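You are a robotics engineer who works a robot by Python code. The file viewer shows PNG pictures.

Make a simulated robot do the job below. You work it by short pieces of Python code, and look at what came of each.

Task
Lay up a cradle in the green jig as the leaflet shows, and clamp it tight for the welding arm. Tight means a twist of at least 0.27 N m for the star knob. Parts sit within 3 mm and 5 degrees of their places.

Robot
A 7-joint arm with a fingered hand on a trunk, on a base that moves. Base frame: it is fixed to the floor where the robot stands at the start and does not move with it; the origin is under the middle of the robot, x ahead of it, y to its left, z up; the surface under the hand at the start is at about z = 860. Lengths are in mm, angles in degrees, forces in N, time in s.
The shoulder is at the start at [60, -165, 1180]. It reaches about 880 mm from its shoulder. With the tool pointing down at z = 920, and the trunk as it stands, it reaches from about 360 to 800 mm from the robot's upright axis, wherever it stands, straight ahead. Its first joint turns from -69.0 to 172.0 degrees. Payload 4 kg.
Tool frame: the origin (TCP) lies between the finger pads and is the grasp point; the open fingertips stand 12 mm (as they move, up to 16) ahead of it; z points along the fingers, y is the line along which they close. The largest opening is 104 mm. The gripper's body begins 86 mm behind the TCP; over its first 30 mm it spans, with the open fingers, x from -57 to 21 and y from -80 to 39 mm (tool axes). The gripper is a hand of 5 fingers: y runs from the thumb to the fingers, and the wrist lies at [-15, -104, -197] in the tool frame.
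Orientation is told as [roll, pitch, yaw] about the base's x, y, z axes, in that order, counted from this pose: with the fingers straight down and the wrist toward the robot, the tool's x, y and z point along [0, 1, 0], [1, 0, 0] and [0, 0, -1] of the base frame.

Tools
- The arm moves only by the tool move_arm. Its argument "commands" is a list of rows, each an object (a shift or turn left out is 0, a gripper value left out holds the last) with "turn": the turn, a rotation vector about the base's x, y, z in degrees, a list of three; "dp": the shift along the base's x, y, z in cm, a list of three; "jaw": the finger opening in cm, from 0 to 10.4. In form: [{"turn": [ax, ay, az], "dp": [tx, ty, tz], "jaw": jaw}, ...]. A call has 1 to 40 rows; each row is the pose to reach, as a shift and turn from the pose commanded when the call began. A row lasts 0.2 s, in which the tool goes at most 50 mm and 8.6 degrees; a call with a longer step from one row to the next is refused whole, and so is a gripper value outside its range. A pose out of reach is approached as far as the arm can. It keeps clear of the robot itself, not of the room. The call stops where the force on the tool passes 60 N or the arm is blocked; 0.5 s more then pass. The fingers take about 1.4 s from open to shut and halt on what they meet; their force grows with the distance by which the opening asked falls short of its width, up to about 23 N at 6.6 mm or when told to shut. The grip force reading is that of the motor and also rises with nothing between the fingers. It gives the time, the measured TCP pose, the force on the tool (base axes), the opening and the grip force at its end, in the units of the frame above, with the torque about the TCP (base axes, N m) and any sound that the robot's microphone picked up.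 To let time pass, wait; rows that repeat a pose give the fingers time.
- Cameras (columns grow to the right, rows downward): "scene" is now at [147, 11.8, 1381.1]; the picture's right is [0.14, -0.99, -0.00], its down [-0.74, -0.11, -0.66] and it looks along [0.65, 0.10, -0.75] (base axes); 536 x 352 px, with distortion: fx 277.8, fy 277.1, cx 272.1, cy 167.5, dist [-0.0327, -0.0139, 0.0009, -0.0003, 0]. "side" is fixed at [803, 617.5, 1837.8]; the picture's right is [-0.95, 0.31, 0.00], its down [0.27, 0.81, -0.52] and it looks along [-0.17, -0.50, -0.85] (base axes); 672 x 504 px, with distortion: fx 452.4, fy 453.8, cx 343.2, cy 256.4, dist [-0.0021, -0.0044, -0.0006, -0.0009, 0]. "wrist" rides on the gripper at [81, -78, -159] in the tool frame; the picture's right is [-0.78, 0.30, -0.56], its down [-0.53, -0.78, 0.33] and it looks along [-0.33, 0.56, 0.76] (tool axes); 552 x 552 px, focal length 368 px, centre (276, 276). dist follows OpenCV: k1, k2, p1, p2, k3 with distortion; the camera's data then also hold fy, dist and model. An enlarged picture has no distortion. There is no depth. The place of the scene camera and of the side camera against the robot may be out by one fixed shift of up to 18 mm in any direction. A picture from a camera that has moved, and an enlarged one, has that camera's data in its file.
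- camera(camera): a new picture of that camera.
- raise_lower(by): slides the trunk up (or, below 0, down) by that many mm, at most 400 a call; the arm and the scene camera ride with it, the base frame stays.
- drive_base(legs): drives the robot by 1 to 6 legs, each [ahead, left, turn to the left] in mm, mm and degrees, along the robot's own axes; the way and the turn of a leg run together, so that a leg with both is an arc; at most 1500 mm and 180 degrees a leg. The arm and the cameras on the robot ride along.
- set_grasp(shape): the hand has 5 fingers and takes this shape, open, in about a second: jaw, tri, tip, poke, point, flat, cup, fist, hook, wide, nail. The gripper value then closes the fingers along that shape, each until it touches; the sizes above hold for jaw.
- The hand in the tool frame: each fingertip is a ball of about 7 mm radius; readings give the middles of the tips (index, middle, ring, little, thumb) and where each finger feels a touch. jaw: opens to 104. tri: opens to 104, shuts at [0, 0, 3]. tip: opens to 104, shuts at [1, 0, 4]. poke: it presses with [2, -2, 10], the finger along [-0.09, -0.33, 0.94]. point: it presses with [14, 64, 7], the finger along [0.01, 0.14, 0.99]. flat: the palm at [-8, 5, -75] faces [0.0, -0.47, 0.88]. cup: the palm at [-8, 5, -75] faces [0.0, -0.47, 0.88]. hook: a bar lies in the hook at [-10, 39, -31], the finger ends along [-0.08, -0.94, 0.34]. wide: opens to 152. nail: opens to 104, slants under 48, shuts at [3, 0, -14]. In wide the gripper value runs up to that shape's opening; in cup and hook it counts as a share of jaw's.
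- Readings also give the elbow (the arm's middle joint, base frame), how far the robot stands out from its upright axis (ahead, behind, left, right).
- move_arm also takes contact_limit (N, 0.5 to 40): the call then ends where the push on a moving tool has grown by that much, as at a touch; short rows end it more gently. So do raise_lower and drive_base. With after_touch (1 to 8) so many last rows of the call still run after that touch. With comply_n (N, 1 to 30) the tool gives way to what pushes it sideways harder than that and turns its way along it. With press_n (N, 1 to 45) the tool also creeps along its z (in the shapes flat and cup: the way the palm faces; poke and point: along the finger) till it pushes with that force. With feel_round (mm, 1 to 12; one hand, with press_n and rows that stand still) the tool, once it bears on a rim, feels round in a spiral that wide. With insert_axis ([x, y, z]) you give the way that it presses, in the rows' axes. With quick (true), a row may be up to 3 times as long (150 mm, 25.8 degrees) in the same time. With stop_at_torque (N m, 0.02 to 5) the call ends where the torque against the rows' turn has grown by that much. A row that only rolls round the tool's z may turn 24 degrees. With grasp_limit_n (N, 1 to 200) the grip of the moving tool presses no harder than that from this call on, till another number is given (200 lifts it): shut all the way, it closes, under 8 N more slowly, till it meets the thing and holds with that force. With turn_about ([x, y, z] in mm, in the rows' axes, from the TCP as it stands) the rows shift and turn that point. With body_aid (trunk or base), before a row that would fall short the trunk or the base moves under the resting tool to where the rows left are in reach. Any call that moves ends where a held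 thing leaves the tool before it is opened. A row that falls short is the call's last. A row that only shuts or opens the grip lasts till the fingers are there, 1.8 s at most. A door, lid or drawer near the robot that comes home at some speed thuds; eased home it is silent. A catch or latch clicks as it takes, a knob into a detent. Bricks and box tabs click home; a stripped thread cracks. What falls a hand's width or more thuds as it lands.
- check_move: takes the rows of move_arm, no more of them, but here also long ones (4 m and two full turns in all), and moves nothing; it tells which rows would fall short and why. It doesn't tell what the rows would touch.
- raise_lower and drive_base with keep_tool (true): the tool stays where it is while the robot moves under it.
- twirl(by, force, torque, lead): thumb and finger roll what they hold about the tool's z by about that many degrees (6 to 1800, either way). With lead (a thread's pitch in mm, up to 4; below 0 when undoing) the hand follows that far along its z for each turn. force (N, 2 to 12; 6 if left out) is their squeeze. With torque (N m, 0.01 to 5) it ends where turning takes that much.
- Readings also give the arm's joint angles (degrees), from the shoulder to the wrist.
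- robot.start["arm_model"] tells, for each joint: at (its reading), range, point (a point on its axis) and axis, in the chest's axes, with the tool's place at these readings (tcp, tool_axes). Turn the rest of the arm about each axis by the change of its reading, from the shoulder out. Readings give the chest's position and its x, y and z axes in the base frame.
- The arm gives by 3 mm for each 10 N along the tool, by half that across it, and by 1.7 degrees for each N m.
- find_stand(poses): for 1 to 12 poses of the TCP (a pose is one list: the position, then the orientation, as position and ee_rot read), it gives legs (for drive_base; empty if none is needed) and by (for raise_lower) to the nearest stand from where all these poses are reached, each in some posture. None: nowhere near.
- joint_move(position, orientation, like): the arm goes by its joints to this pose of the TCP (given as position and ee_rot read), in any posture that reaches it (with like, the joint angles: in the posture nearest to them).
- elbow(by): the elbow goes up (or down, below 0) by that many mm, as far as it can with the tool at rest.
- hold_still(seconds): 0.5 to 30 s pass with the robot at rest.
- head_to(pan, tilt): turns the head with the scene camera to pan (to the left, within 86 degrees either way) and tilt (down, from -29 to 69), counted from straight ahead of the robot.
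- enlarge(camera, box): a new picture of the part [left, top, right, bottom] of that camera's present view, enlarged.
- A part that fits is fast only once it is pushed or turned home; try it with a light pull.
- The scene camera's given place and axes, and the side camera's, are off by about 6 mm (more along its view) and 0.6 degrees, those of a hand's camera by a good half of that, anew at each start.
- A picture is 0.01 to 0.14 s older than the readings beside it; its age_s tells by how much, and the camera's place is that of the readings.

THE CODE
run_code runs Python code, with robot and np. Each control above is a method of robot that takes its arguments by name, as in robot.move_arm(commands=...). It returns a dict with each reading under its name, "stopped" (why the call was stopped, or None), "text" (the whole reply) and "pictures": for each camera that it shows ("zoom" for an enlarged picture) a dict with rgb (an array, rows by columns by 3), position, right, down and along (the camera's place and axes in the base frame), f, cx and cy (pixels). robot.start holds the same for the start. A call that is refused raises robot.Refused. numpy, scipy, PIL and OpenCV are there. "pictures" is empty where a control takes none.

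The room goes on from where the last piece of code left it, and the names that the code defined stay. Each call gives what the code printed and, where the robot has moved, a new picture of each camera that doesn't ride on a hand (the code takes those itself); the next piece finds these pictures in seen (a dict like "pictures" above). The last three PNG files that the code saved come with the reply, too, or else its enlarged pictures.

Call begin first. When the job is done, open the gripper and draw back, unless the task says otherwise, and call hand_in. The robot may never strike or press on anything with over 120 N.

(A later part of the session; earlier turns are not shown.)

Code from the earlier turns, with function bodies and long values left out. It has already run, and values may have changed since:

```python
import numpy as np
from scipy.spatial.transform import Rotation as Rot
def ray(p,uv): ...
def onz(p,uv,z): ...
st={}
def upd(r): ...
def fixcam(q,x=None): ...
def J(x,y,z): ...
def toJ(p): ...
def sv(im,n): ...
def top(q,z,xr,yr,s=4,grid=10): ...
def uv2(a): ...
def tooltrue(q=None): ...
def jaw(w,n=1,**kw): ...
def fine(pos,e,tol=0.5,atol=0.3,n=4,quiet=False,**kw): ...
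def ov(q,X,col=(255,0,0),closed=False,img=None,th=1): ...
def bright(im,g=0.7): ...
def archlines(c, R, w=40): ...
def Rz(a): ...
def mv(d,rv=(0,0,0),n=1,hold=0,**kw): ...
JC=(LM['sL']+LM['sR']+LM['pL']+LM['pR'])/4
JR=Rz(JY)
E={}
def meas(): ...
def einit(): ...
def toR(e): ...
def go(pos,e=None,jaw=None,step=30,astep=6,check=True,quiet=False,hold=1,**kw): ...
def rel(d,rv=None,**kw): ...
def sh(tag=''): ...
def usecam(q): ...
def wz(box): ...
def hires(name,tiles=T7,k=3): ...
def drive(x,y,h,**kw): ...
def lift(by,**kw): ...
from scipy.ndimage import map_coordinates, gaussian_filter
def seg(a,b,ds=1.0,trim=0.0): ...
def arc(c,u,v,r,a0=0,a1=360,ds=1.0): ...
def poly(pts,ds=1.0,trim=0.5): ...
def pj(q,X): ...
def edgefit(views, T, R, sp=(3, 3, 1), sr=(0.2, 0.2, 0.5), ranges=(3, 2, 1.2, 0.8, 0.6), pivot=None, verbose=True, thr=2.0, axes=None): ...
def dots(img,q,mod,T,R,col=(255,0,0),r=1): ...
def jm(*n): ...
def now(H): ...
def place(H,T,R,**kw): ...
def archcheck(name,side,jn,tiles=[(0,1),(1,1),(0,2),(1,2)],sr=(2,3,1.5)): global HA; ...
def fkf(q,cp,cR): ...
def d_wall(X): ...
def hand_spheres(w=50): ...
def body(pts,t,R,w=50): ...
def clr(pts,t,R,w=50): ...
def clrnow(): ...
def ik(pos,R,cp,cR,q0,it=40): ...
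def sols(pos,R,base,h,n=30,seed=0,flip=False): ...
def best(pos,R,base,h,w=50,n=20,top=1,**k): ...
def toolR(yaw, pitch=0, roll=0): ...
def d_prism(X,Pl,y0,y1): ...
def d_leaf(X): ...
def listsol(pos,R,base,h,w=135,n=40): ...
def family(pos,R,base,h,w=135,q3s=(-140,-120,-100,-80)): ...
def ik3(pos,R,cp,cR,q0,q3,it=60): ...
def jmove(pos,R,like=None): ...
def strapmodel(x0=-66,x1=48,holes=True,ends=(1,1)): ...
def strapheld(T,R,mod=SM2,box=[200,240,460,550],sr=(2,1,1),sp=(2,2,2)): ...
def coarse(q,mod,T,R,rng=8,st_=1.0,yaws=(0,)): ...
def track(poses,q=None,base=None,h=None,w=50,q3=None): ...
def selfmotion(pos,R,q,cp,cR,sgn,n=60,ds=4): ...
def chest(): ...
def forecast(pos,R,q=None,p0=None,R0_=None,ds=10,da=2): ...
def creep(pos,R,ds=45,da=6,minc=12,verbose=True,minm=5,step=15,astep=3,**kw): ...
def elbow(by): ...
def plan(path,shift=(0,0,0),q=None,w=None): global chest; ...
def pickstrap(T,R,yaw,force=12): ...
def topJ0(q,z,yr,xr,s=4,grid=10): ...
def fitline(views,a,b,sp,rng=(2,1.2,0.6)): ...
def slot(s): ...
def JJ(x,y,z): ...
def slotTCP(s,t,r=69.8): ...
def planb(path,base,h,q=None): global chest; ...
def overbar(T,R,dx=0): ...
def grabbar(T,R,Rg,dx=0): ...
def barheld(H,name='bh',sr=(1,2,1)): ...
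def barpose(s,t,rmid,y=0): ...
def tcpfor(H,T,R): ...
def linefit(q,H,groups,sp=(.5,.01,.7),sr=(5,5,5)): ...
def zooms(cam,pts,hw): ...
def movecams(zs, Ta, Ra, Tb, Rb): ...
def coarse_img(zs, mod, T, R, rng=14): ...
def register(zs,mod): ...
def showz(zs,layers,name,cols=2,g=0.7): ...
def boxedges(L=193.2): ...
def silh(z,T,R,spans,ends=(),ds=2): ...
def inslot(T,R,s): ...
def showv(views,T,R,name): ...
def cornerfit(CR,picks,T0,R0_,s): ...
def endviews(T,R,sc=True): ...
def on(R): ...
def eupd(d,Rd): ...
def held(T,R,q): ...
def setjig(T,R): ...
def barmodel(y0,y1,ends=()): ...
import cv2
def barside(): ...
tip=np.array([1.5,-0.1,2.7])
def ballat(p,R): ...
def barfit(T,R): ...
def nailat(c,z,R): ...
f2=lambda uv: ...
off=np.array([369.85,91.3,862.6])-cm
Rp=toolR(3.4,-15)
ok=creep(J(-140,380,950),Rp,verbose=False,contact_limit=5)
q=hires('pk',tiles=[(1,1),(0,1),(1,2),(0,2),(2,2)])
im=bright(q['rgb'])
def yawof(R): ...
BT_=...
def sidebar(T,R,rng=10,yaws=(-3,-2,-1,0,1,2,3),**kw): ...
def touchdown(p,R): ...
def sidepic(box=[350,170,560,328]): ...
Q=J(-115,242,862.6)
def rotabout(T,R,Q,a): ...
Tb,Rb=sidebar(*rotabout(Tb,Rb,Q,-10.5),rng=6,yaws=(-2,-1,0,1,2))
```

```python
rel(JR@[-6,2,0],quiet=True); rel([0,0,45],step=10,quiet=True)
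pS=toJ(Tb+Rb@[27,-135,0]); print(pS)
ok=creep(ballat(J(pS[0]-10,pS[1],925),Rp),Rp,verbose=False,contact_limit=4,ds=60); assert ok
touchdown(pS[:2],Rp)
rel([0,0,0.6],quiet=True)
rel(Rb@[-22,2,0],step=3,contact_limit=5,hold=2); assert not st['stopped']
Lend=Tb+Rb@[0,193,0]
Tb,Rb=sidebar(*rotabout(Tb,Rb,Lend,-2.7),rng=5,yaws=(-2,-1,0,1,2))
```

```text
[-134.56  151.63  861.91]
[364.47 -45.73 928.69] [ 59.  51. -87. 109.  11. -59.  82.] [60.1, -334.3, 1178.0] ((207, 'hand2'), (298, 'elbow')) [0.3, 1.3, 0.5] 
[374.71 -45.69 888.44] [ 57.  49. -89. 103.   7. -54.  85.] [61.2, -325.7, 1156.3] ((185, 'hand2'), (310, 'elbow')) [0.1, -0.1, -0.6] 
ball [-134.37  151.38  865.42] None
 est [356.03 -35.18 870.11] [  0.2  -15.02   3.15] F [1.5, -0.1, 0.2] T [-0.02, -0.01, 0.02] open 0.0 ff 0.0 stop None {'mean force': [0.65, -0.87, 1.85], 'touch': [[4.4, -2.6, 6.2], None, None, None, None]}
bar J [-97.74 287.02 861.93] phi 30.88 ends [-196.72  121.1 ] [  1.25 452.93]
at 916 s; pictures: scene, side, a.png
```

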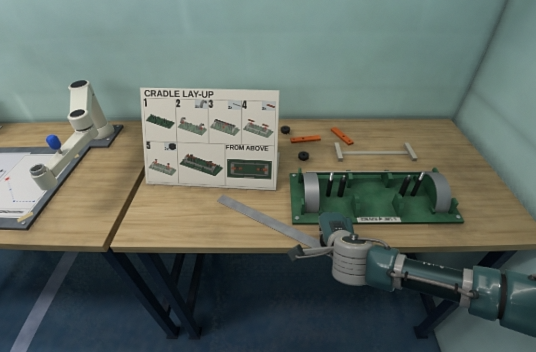

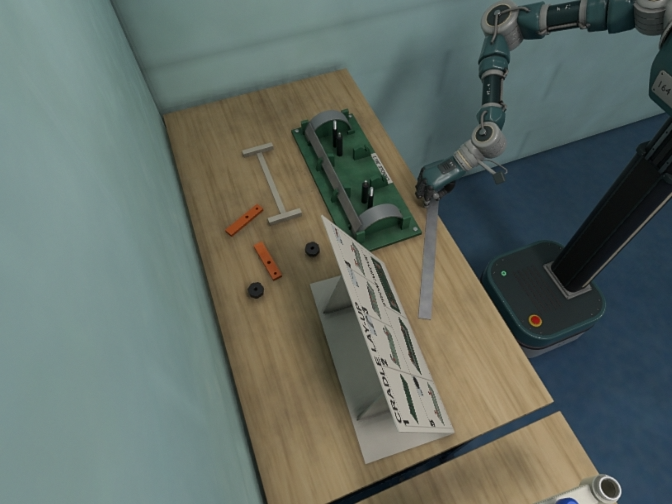

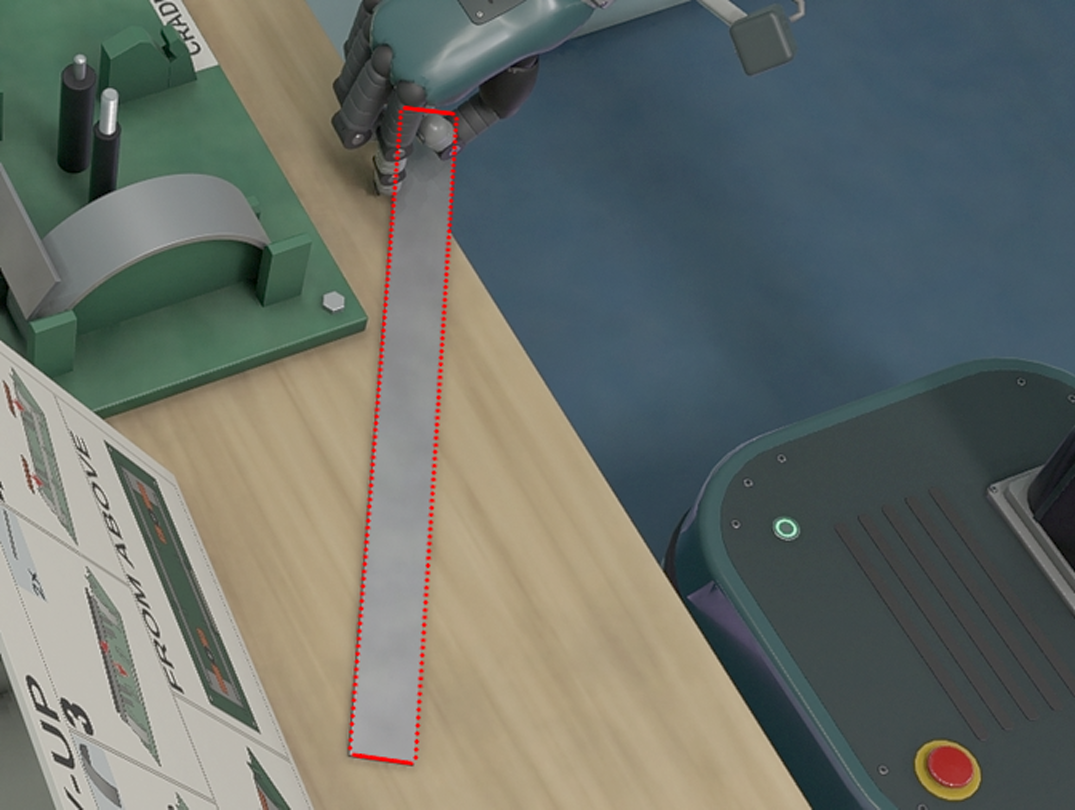

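```python
rel(Rb@[-20,2,0],step=3,contact_limit=5,hold=2); assert not st['stopped']
rel(Rb@[4,0,0],quiet=True); rel([0,0,50],step=10,quiet=True)
Lend=Tb+Rb@[0,193,0]
Tb,Rb=sidebar(*rotabout(Tb,Rb,Lend,-3.3),rng=5,yaws=(-2,-1,0,1,2))
```

```text
est [339.22 -24.4  870.39] [  0.2  -15.01   3.15] F [0.0, -0.4, 1.4] T [0.0, 0.0, 0.01] open 0.0 ff 0.0 stop None {'mean force': [0.21, -0.4, 0.84], 'touch': [[4.0, -2.9, 7.2], None, None, None, None]}
bar J [-107.77  294.31  861.93] phi 34.38 ends [-216.7   134.75] [  1.16 453.87]
at 921 s; pictures: scene, side, a.png
```

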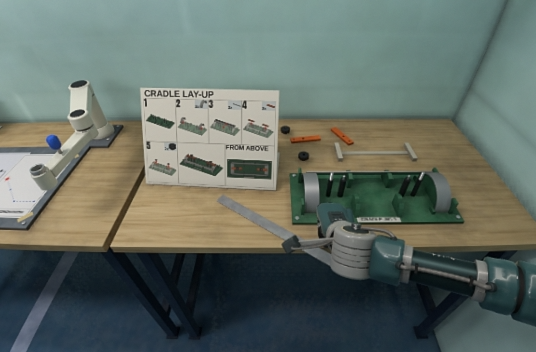

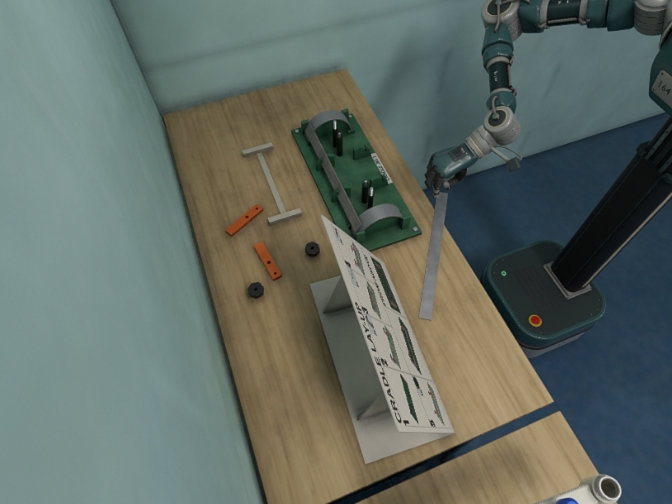

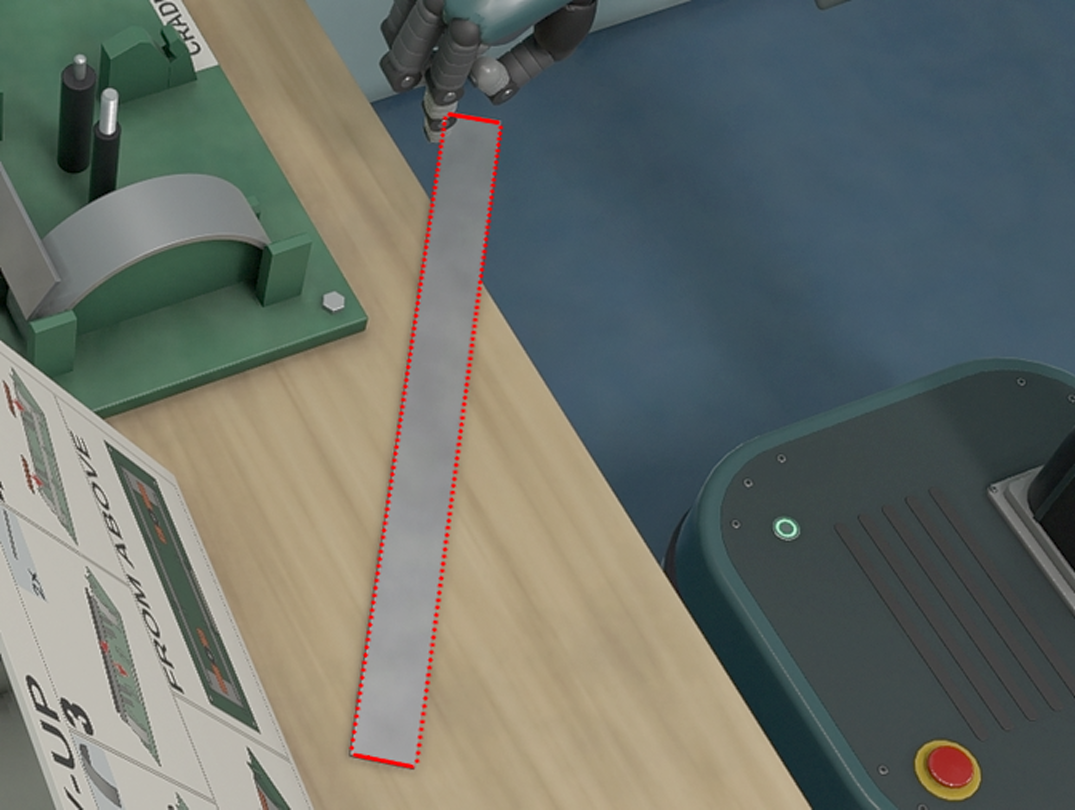

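```python
Rg=toolR(yawof(Rb),-0.7)
g=Tb+Rb@[0,-177,0]
ok=creep([g[0],g[1],925],Rg,verbose=False,contact_limit=4); assert ok
upd(robot.set_grasp(shape='tri')); jaw(37,3,grasp_limit_n=12); print(st['fingertips'])
go([g[0],g[1],885],Rg,step=10,contact_limit=3); assert not st['stopped']
q=hires('be',tiles=[(0,1),(1,1),(1,2)])
BE=np.vstack([seg([15,-190,0],[15,-60,0],2),seg([-15,-170,-3],[-15,-70,-3],2),seg([-2,-193.2,0],[14,-193.2,0],.5)])
Tb,Rb=edgefit([(q,BE)],Tb,Rb,sp=(2,2,.5),sr=(.01,.01,.3),ranges=(3,2,1,0.6),thr=1,pivot=g); print(toJ(Tb),yawof(Rb))
im=bright(q['rgb']); dots(im,q,BE,Tb,Rb); sv(im[400:1400,0:1200],'a.png')
```

```text
[302.8  -52.34 924.97] [ 55.  44. -78. 112.  25. -95. 100.] [73.5, -303.3, 1146.3] ((260, 'hand2'), (330, 'elbow')) [0.5, -0.3, 0.4] 
[[9.0, 24.2, 4.2], [-9.0, 24.7, 3.9], [-25.1, -7.1, -55.6], [-36.0, -7.5, -61.6], [-0.5, -26.9, 2.7]]
 est [302.75 -52.58 884.64] [ -0.04  -0.61 -30.96] F [0.8, -0.3, -0.1] T [-0.01, 0.01, -0.01] open 36.6 ff 0.2 stop None 
fit dx [-0.98, 0.69, -0.02, -0.0, 0.0, 0.23] n 139 / 147 med|e| 0.043 sd [0.21, 0.36, 0.32, 0.01, 0.01, 0.06]
[-109.04  294.56  861.91] -30.752829893093825
at 932 s; pictures: scene, side, a.png
```

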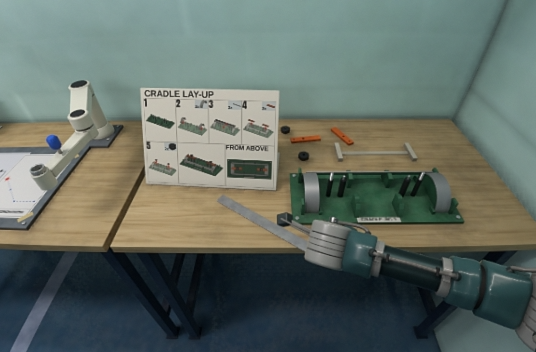

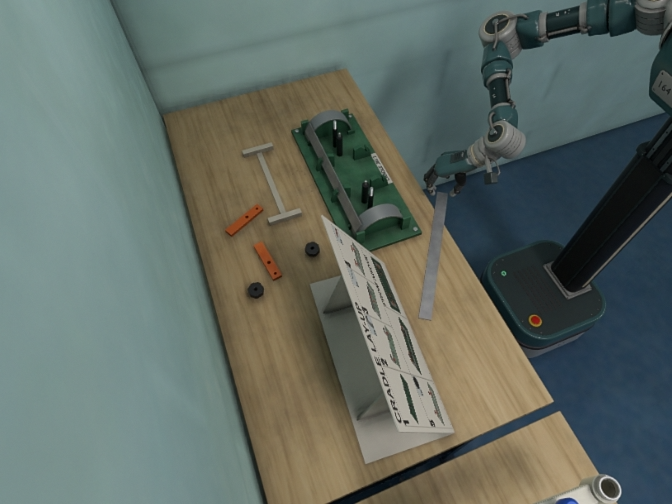

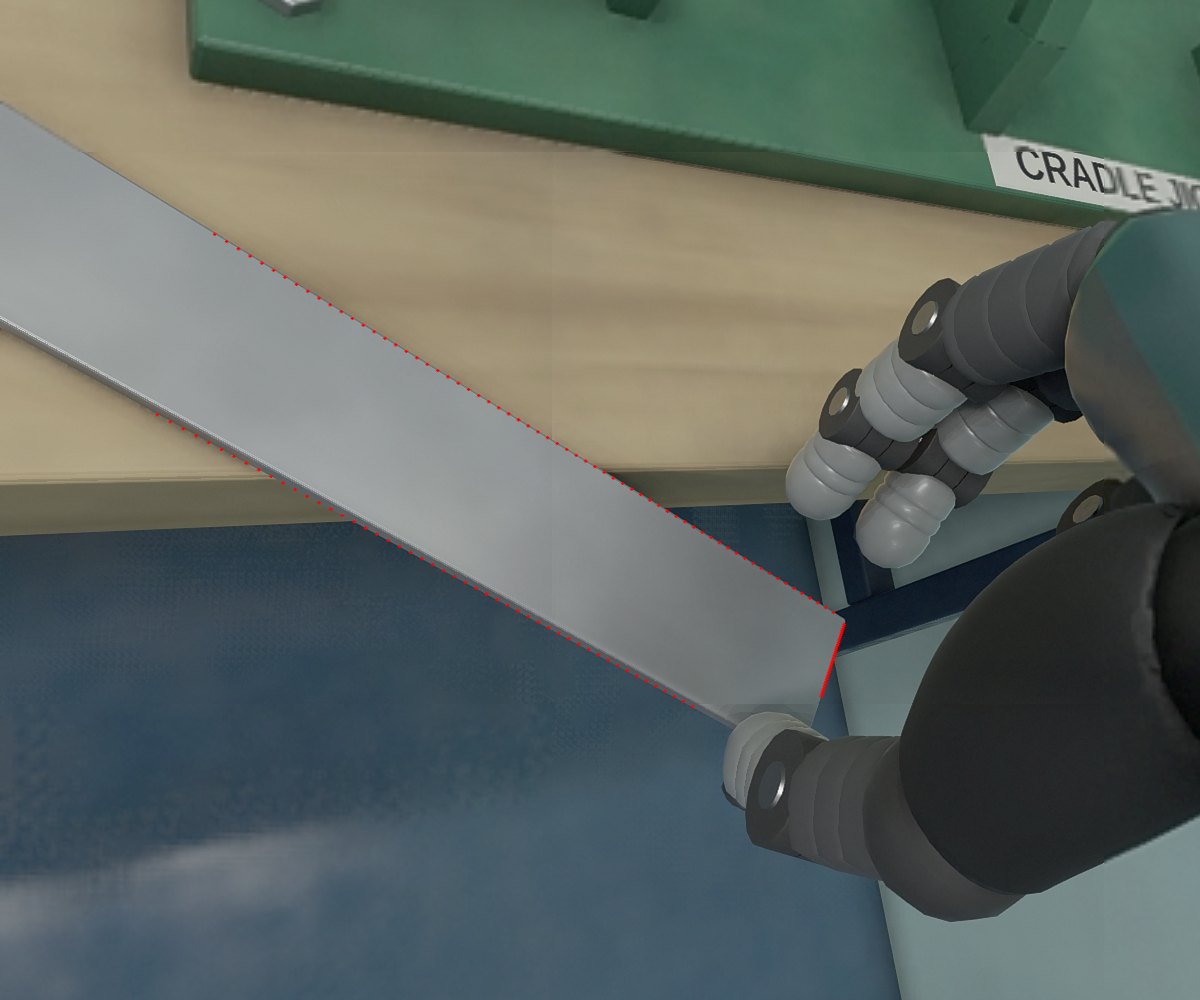

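```python
Rg=toolR(yawof(Rb),-1.5); g=Tb+Rb@[0.5,-175,0]
go([g[0],g[1],872],Rg,step=4,contact_limit=2.5); assert not st['stopped']
go([g[0],g[1],861.6],Rg,step=2,contact_limit=2.5); assert not st['stopped']
HE=(E['R'].T@(Tb-E['p']),E['R'].T@Rb)
jaw(18,3,grasp_limit_n=10); sh(); print(st['fingertips'])
Lend=Tb+Rb@[0,193.2,-3.2]
def swing(pivot,rv,**kw):
    Rr=Rot.from_rotvec(rv,degrees=True).as_matrix(); return go(pivot+Rr@(E['p']-pivot),Rr@E['R'],**kw)
swing(Lend,-1.3*Rb[:,0],step=2,astep=0.4,hold=3); print(st['fingertips'])
q=hires('be',tiles=[(0,1),(1,1),(1,2)])
T,R=edgefit([(q,BE)],*now(HE),sp=(1,1,1),sr=(2,2,1),ranges=(2,1,0.6),thr=1,pivot=E['p']); H=held(T,R,q); print(H[0]+H[1]@[0,-175,0],Rot.from_matrix(H[1]).as_euler('xyz',degrees=True))
im=bright(q['rgb']); dots(im,q,BE,T,R); sv(im[400:1400,0:1200],'a.png')
```

```text
est [303.57 -50.77 872.19] [ -0.    -1.47 -30.86] F [-0.4, 0.2, 1.1] T [0.01, 0.0, -0.02] open 36.6 ff 0.0 stop None 
 est [303.49 -51.12 861.66] [  0.05  -1.44 -30.81] F [0.7, -0.4, 0.0] T [0.01, 0.02, 0.04] open 36.6 ff 0.0 stop None 
 est [303.49 -51.12 861.66] [  0.05  -1.44 -30.81] F [-0.1, 0.0, -0.6] T [0.01, 0.02, -0.04] open 19.8 ff 9.3 stop None {'mean force': [-0.03, -0.07, -0.06], 'touch': [[9.2, 17.6, -10.2], None, None, None, [1.5, -11.9, -10.4]]}
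[[7.0, 14.7, 3.4], [-10.1, 11.0, 1.8], [-25.0, -7.0, -62.7], [-35.8, -7.1, -69.6], [0.7, -11.3, 1.3]]
 est [303.85 -50.95 869.87] [ -1.15  -1.42 -30.68] F [0.0, -0.1, -1.7] T [0.01, -0.01, -0.01] open 15.2 ff 1.6 stop None {'mean force': [-0.38, -0.09, -1.52], 'touch': [[9.2, 15.6, -6.6], None, None, None, [0.1, -13.7, -7.3]]}
[[9.2, 16.1, 4.0], [-9.6, 13.8, 4.3], [-24.9, -6.8, -59.3], [-36.2, -8.2, -65.3], [0.9, -16.7, 3.3]]
fit dx [-0.02, 0.03, -0.03, 0.28, 0.05, 0.69] n 53 / 147 med|e| 0.19 sd [1.0, 1.0, 1.0, 0.1, 0.09, 0.17]
[ 0.93  0.08 -0.61] [-179.78   -1.48   89.25]
at 939 s; pictures: scene, side, a.png
```

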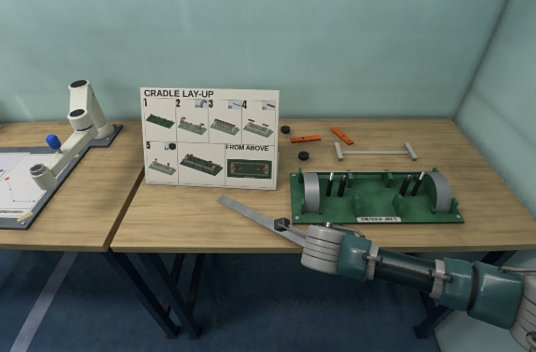

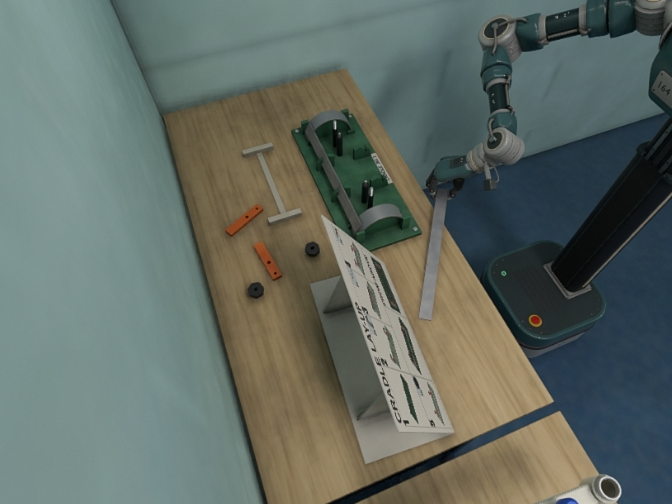

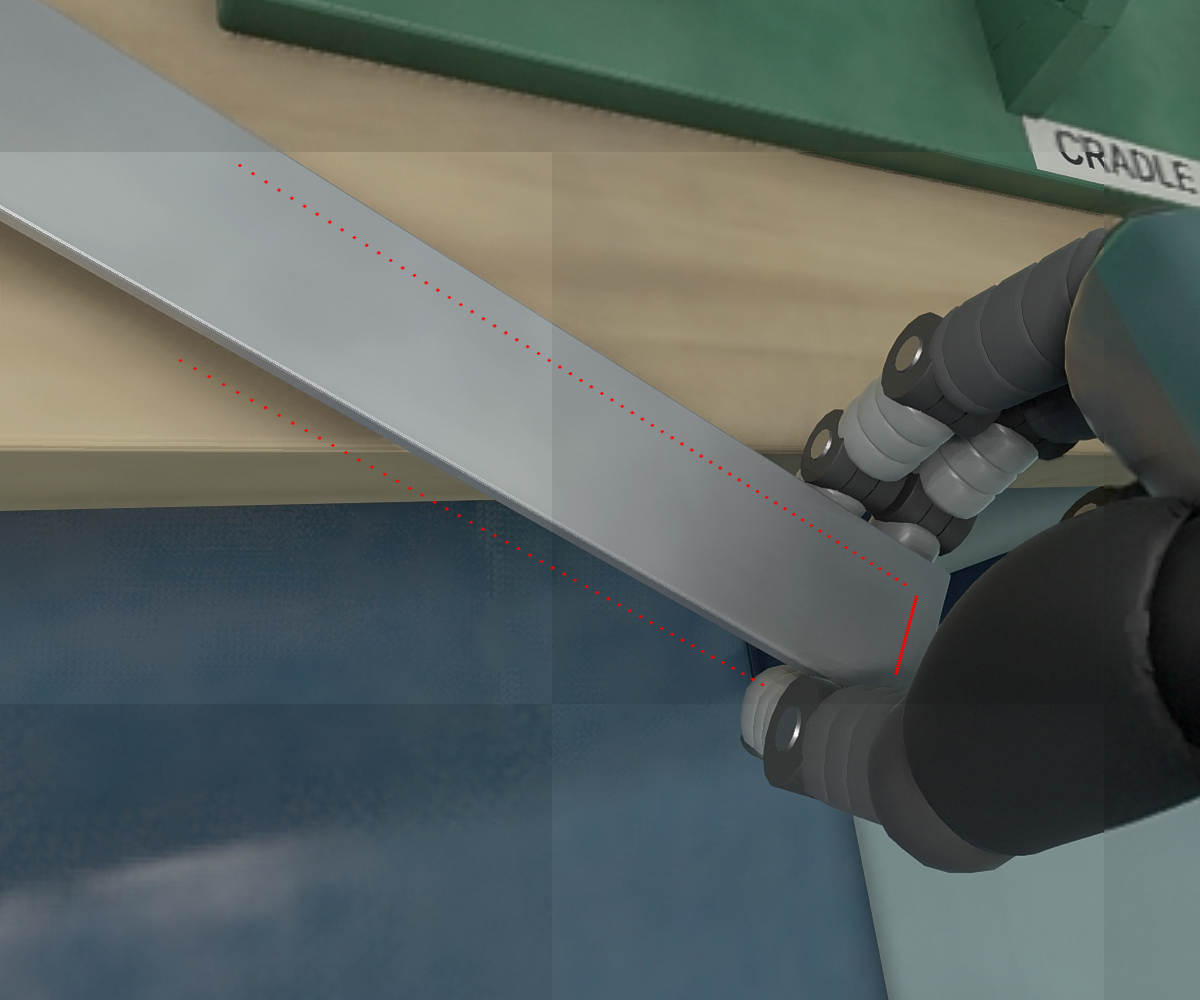

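```python
def fitheld(H,mod,name='be',piv=None,sr=(3,3,1.5),dz=np.arange(-16,6,1.0),show=True,tiles=[(0,1),(1,1),(1,2)],rolls=(0,)):
    q=hires(name,tiles=tiles)
    g=gaussian_filter(np.sqrt(q['rgb'].astype(np.float32)/255)*255,(2,2,0)); gy,gx=np.gradient(g,axis=(0,1))
    return q
def lines2(q,A,B):
    # A,B : two pixel points on each long top edge -> plane normals
    out=[]
    for P_ in (A,B):
        v=[ray(q,u)[1] for u in P_]; n=np.cross(v[0],v[1]); out.append(n/np.linalg.norm(n))
    return out
jaw(12,3,grasp_limit_n=10); sh(); print(st['fingertips'])
jaw(4,4,grasp_limit_n=10); sh(); print(st['fingertips'])
upd(robot.hold_still(seconds=1.5)); sh(); print(st['fingertips'])
q=hires('be',tiles=[(0,1),(1,1),(1,2),(0,0)]); sv(bright(q['rgb'])[200:1400,0:1200],'a.png')
z=robot.enlarge(camera='side',box=[405,150,475,203])['pictures']['zoom']; sv(bright(cv2.resize(z['rgb'],None,fx=1.5,fy=1.5)),'b.png')
```

```text
est [303.85 -50.95 869.87] [ -1.15  -1.42 -30.68] F [-0.8, -0.7, -1.5] T [0.0, -0.01, -0.01] open 13.6 ff 7.1 stop None {'mean force': [-0.08, -0.34, -1.67], 'touch': [[9.7, 15.3, -10.7], None, None, None, [1.3, -14.1, -16.8]]}
[[9.1, 12.7, 2.9], [-8.8, 6.9, 1.9], [-24.6, -5.6, -64.7], [-37.1, -5.8, -69.7], [0.3, -10.2, 0.7]]
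 est [303.85 -50.95 869.87] [ -1.15  -1.42 -30.68] F [0.0, -0.2, -1.3] T [-0.04, -0.02, -0.08] open 10.0 ff 9.7 stop None {'mean force': [-0.05, -0.34, -1.38], 'touch': [[10.1, 16.3, -11.5], [-8.4, 15.7, -10.1], None, None, [0.5, -14.3, -17.6]]}
[[8.8, 11.7, 4.1], [-8.8, 6.4, 1.3], [-24.4, -5.5, -65.5], [-37.3, -6.1, -71.3], [-0.3, -10.2, 2.4]]
 est [303.85 -50.95 869.87] [ -1.15  -1.42 -30.68] F [0.0, 0.3, -1.0] T [-0.05, 0.03, -0.05] open 10.6 ff 9.5 stop None {'mean force': [0.16, -0.16, -1.71], 'touch': [[9.2, 16.7, -10.5], [-7.2, 16.3, -11.3], None, None, [1.6, -14.2, -16.6]]}
[[7.4, 11.0, 3.2], [-8.8, 6.4, 1.3], [-24.4, -5.5, -65.5], [-37.3, -6.1, -71.3], [-0.4, -11.1, 2.2]]
at 943 s; pictures: scene, side, a.png, b.png
```

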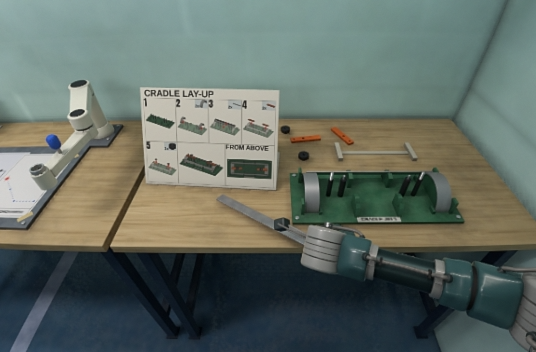

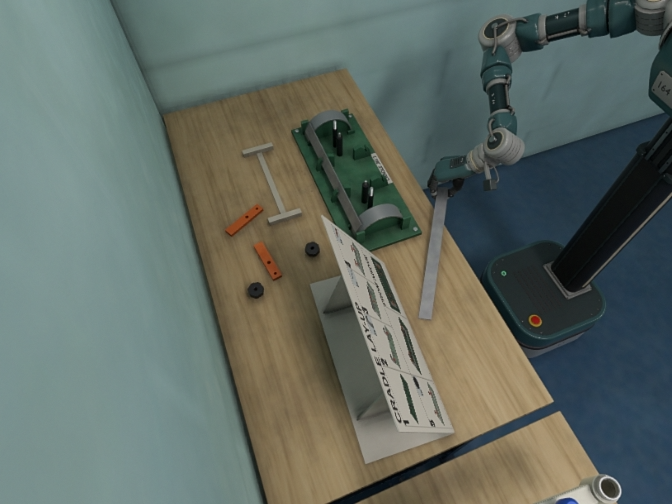

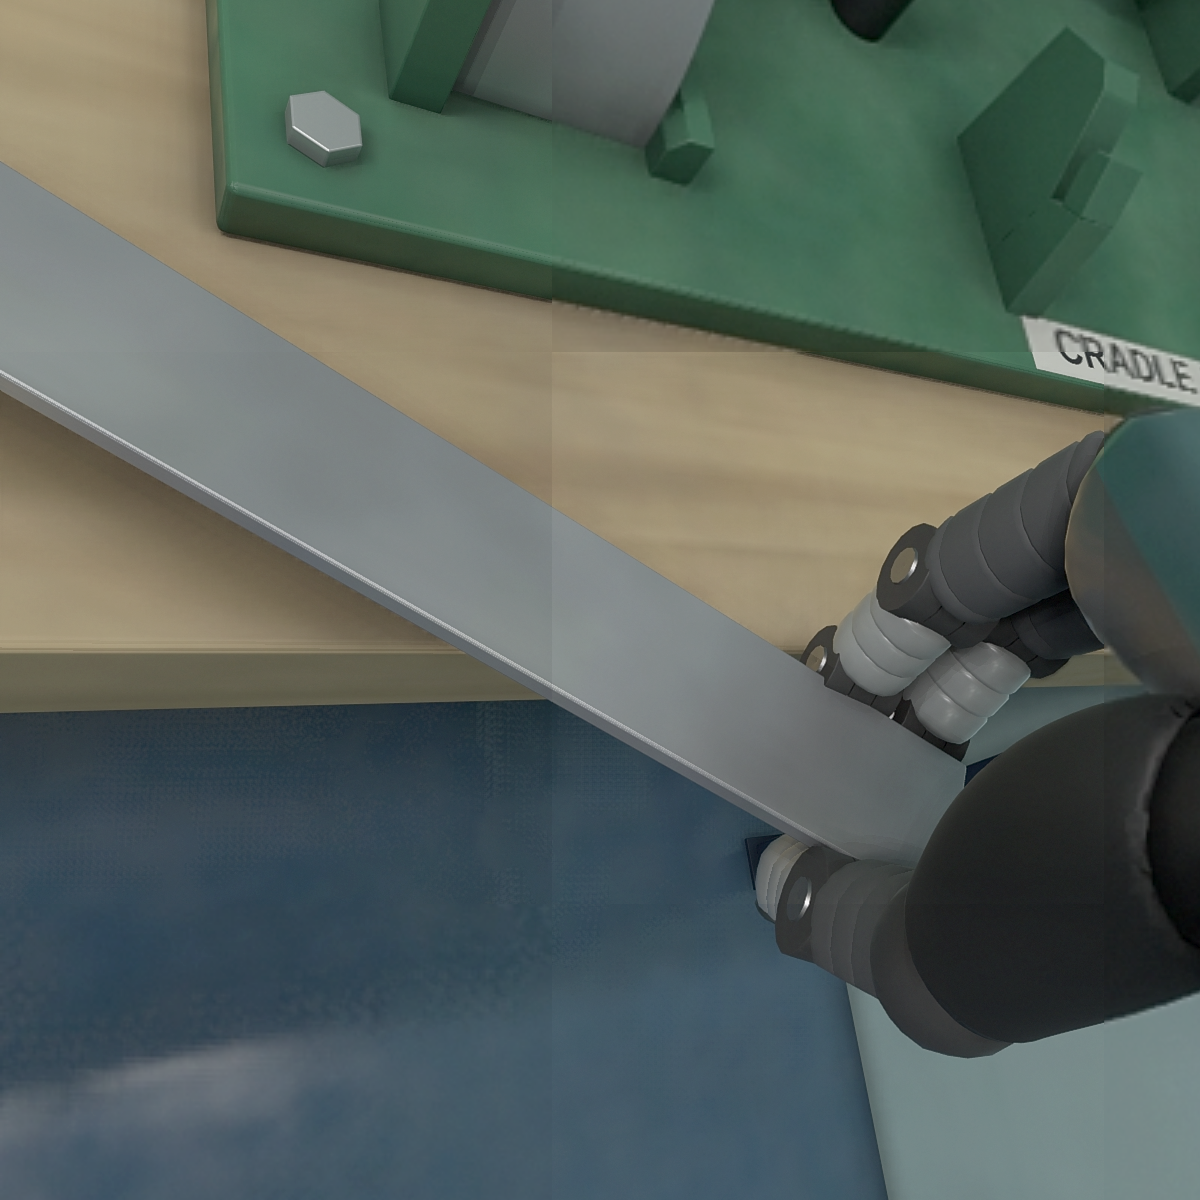

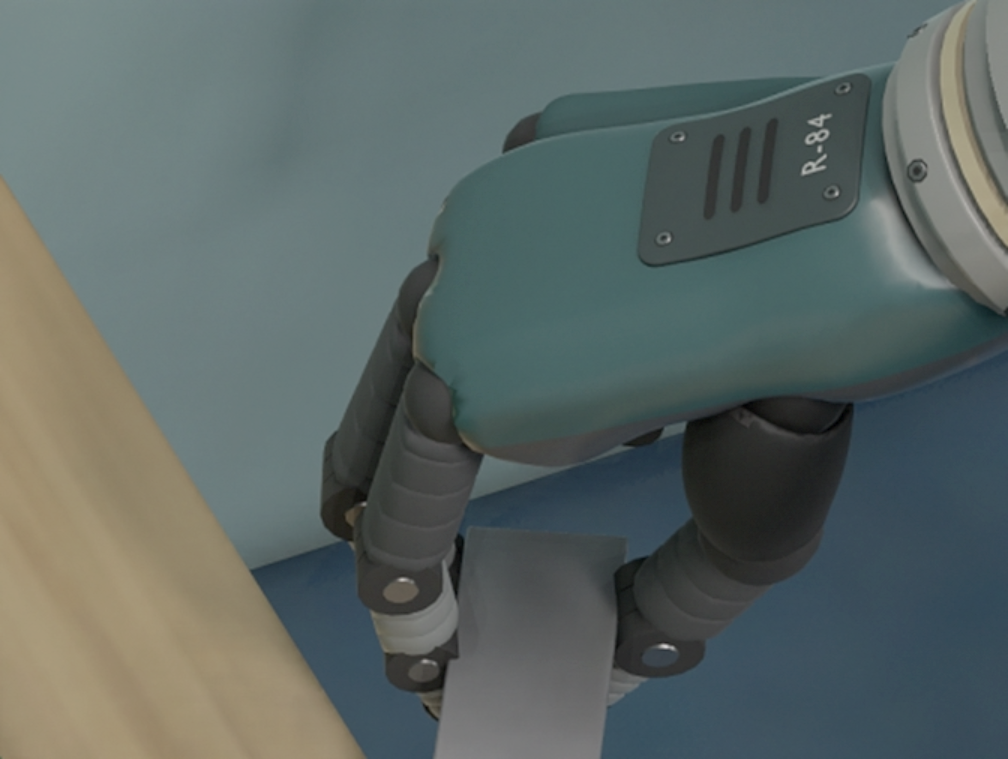

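```python
swing(Lend,-2.1*Rb[:,0],step=3,astep=0.6,hold=2)
phi=21.0; a=np.array([np.sin(np.radians(phi)),np.cos(np.radians(phi)),0]); nrm=np.array([a[1],-a[0],0])
Pt=J(*(np.array([-88,226.5,0])-107*a-1.0*nrm)); Pt[2]=884
dyaw=(3.4-phi)-yawof(Rb); Rt=Rz(dyaw)@E['R']; p0=E['p'].copy(); R0s=E['R'].copy()
for f in (0.33,0.66):
    pm=p0+(Pt-p0)*f; 
    go(pm,Rz(dyaw*f)@R0s,step=5,astep=0.8,contact_limit=4,hold=1); assert not st['stopped']
z=sidepic(); sv(bright(cv2.resize(z['rgb'],None,fx=1.6,fy=1.6,interpolation=cv2.INTER_CUBIC)),'a.png')
q=hires('be',tiles=[(0,1),(1,1),(0,0)]); sv(bright(q['rgb'])[200:1400,0:1200],'b.png')
```

```text
est [303.97 -50.2  883.25] [ -3.2   -1.4  -30.62] F [0.1, 0.1, -1.2] T [-0.01, -0.04, -0.07] open 10.7 ff 9.8 stop None {'mean force': [0.02, -0.18, -1.48], 'touch': [[9.9, 16.1, -10.9], [-8.3, 16.3, -10.5], None, None, [-0.6, -13.9, -16.3]]}
 est [330.61 -56.77 883.61] [ -3.26  -1.41 -26.31] F [-1.1, -0.1, -1.3] T [-0.04, -0.06, -0.05] open 11.3 ff 9.9 stop None {'touch': [[9.8, 16.6, -10.7], [-9.1, 15.9, -10.9], None, None, [-0.6, -13.4, -17.1]]}
 est [356.79 -62.71 883.59] [ -3.11  -1.41 -21.91] F [-0.4, -1.2, -2.1] T [-0.02, 0.01, -0.06] open 11.0 ff 10.3 stop None {'touch': [[9.7, 15.8, -11.8], [-9.3, 16.0, -10.0], None, None, [0.2, -14.0, -16.2]]}
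at 948 s; pictures: scene, side, a.png, b.png
```

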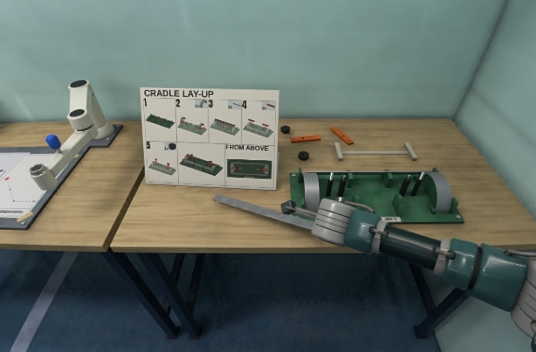

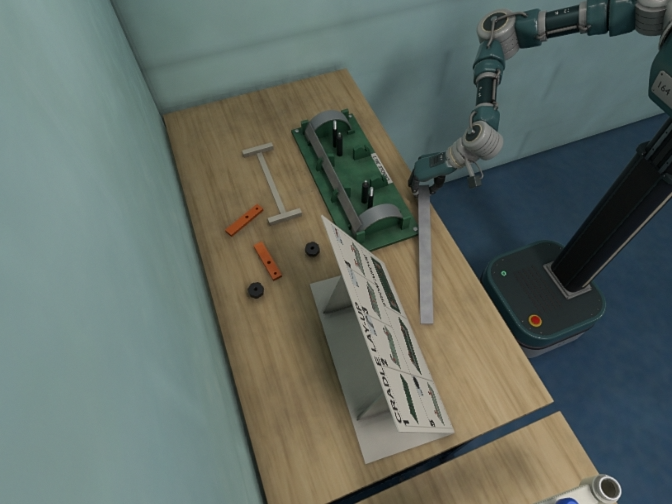

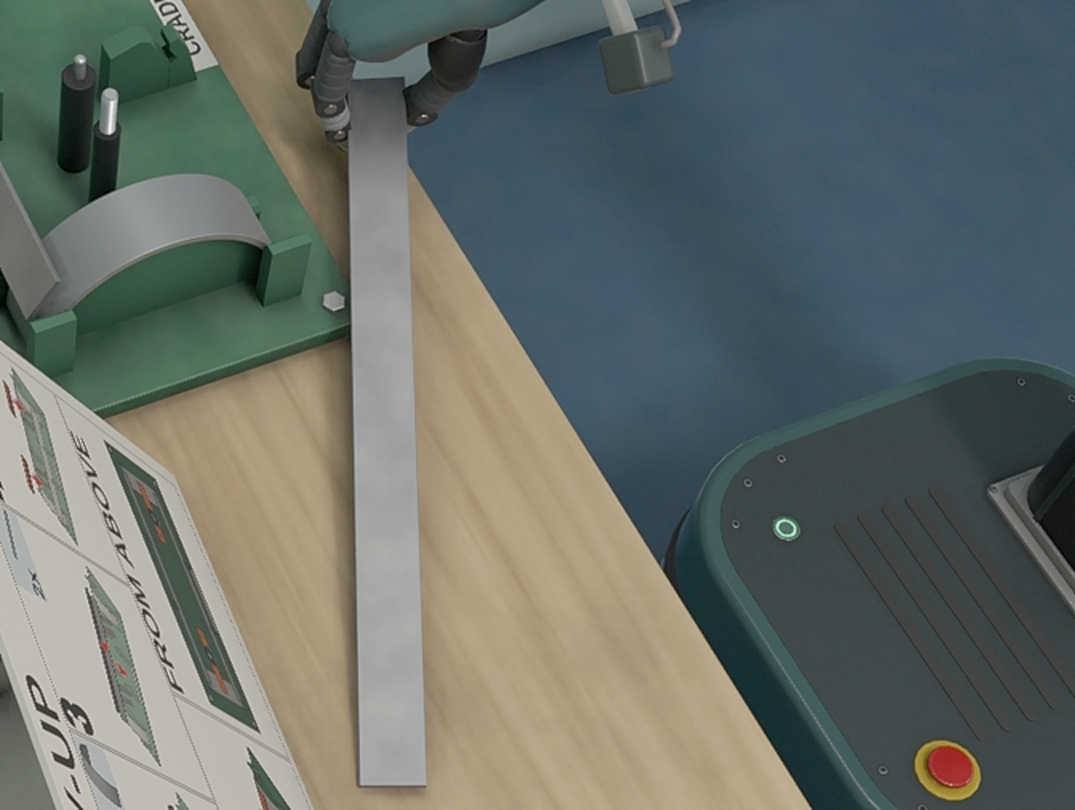

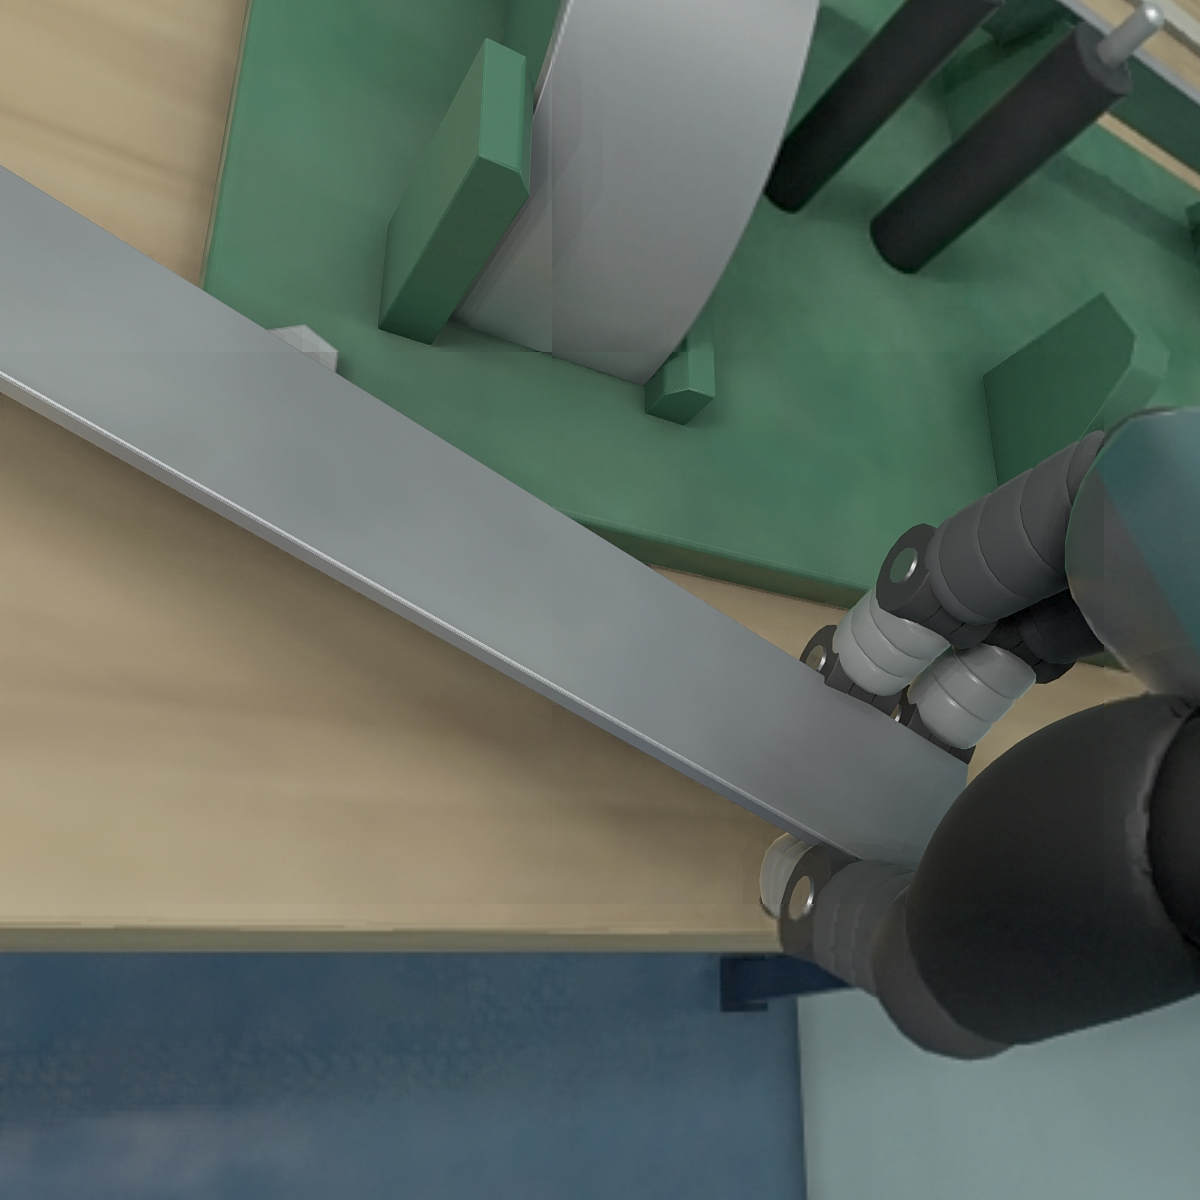

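```python
PLm=np.vstack([seg([-100,130,871.5],[-100,235,871.5],2),seg([-95,240,871.5],[-10,240,871.5],2)])
def barinit(Pp,Le,roll):
    y=(Le-Pp)/np.linalg.norm(Le-Pp); x=np.cross(y,[0,0,1]); x/=np.linalg.norm(x); R=np.c_[x,y,np.cross(x,y)]@Rot.from_euler('y',roll,degrees=True).as_matrix()
    return Pp+175*y,R
Pp=E['p']+E['R']@[0.5,1,-15.5]
Le=onz(z,((392-0.3)/1.6,(786-0.3)/1.6),865); print(toJ(Le),np.linalg.norm(Le-Pp))
T,R=barinit(Pp,Le,10)
BE2=np.vstack([seg([15,-160,0],[15,-40,0],2),seg([-15,-160,0],[-15,-50,0],2),seg([-15,-160,-3.3],[-15,-50,-3.3],2)])
T,R=edgefit([(q,BE2),(z,BT_)],T,R,sp=(2,2,2),sr=(2,3,1),ranges=(3,2,1,0.6),thr=1)
HE=held(T,R,q); print(toJ(T),Rot.from_matrix(JR.T@R).as_euler('yxz',degrees=True),'ends',toJ(T+R@[0,-193.2,0]),toJ(T+R@[0,193.2,0]))
print('in tool',HE[0]+HE[1]@[0,-175,0],Rot.from_matrix(HE[1]).as_euler('xyz',degrees=True))
im=bright(q['rgb']); dots(im,q,BE2,T,R); dots(im,q,jm('bNL','foL','sL','PL'),JC,JR,(0,255,255)); dots(im,q,PLm,JC,JR,(0,255,255)); sv(im[0:1200,0:1200],'b.png')
im=bright(z['rgb']); dots(im,z,BT_,T,R,r=0.7); dots(im,z,jm('bNL'),JC,JR,(0,255,255),r=0.5); sv(cv2.resize(im,None,fx=1.6,fy=1.6,interpolation=cv2.INTER_CUBIC),'a.png')
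```

```text
[  4.04 467.5  864.43] 369.00581709016836
fit dx [0.58, -0.45, -0.13, -0.57, 0.81, 0.23] n 412 / 412 med|e| 0.068 sd [0.03, 0.06, 0.09, 0.03, 0.17, 0.01]
[-78.24 292.19 882.05] [ 10.85  -5.79 -24.98] ends [-159.41  117.96  901.53] [  2.93 466.43 862.58]
in tool [  0.12   2.58 -16.83] [177.24 -12.22  90.17]
at 948 s; pictures: b.png, a.png
```

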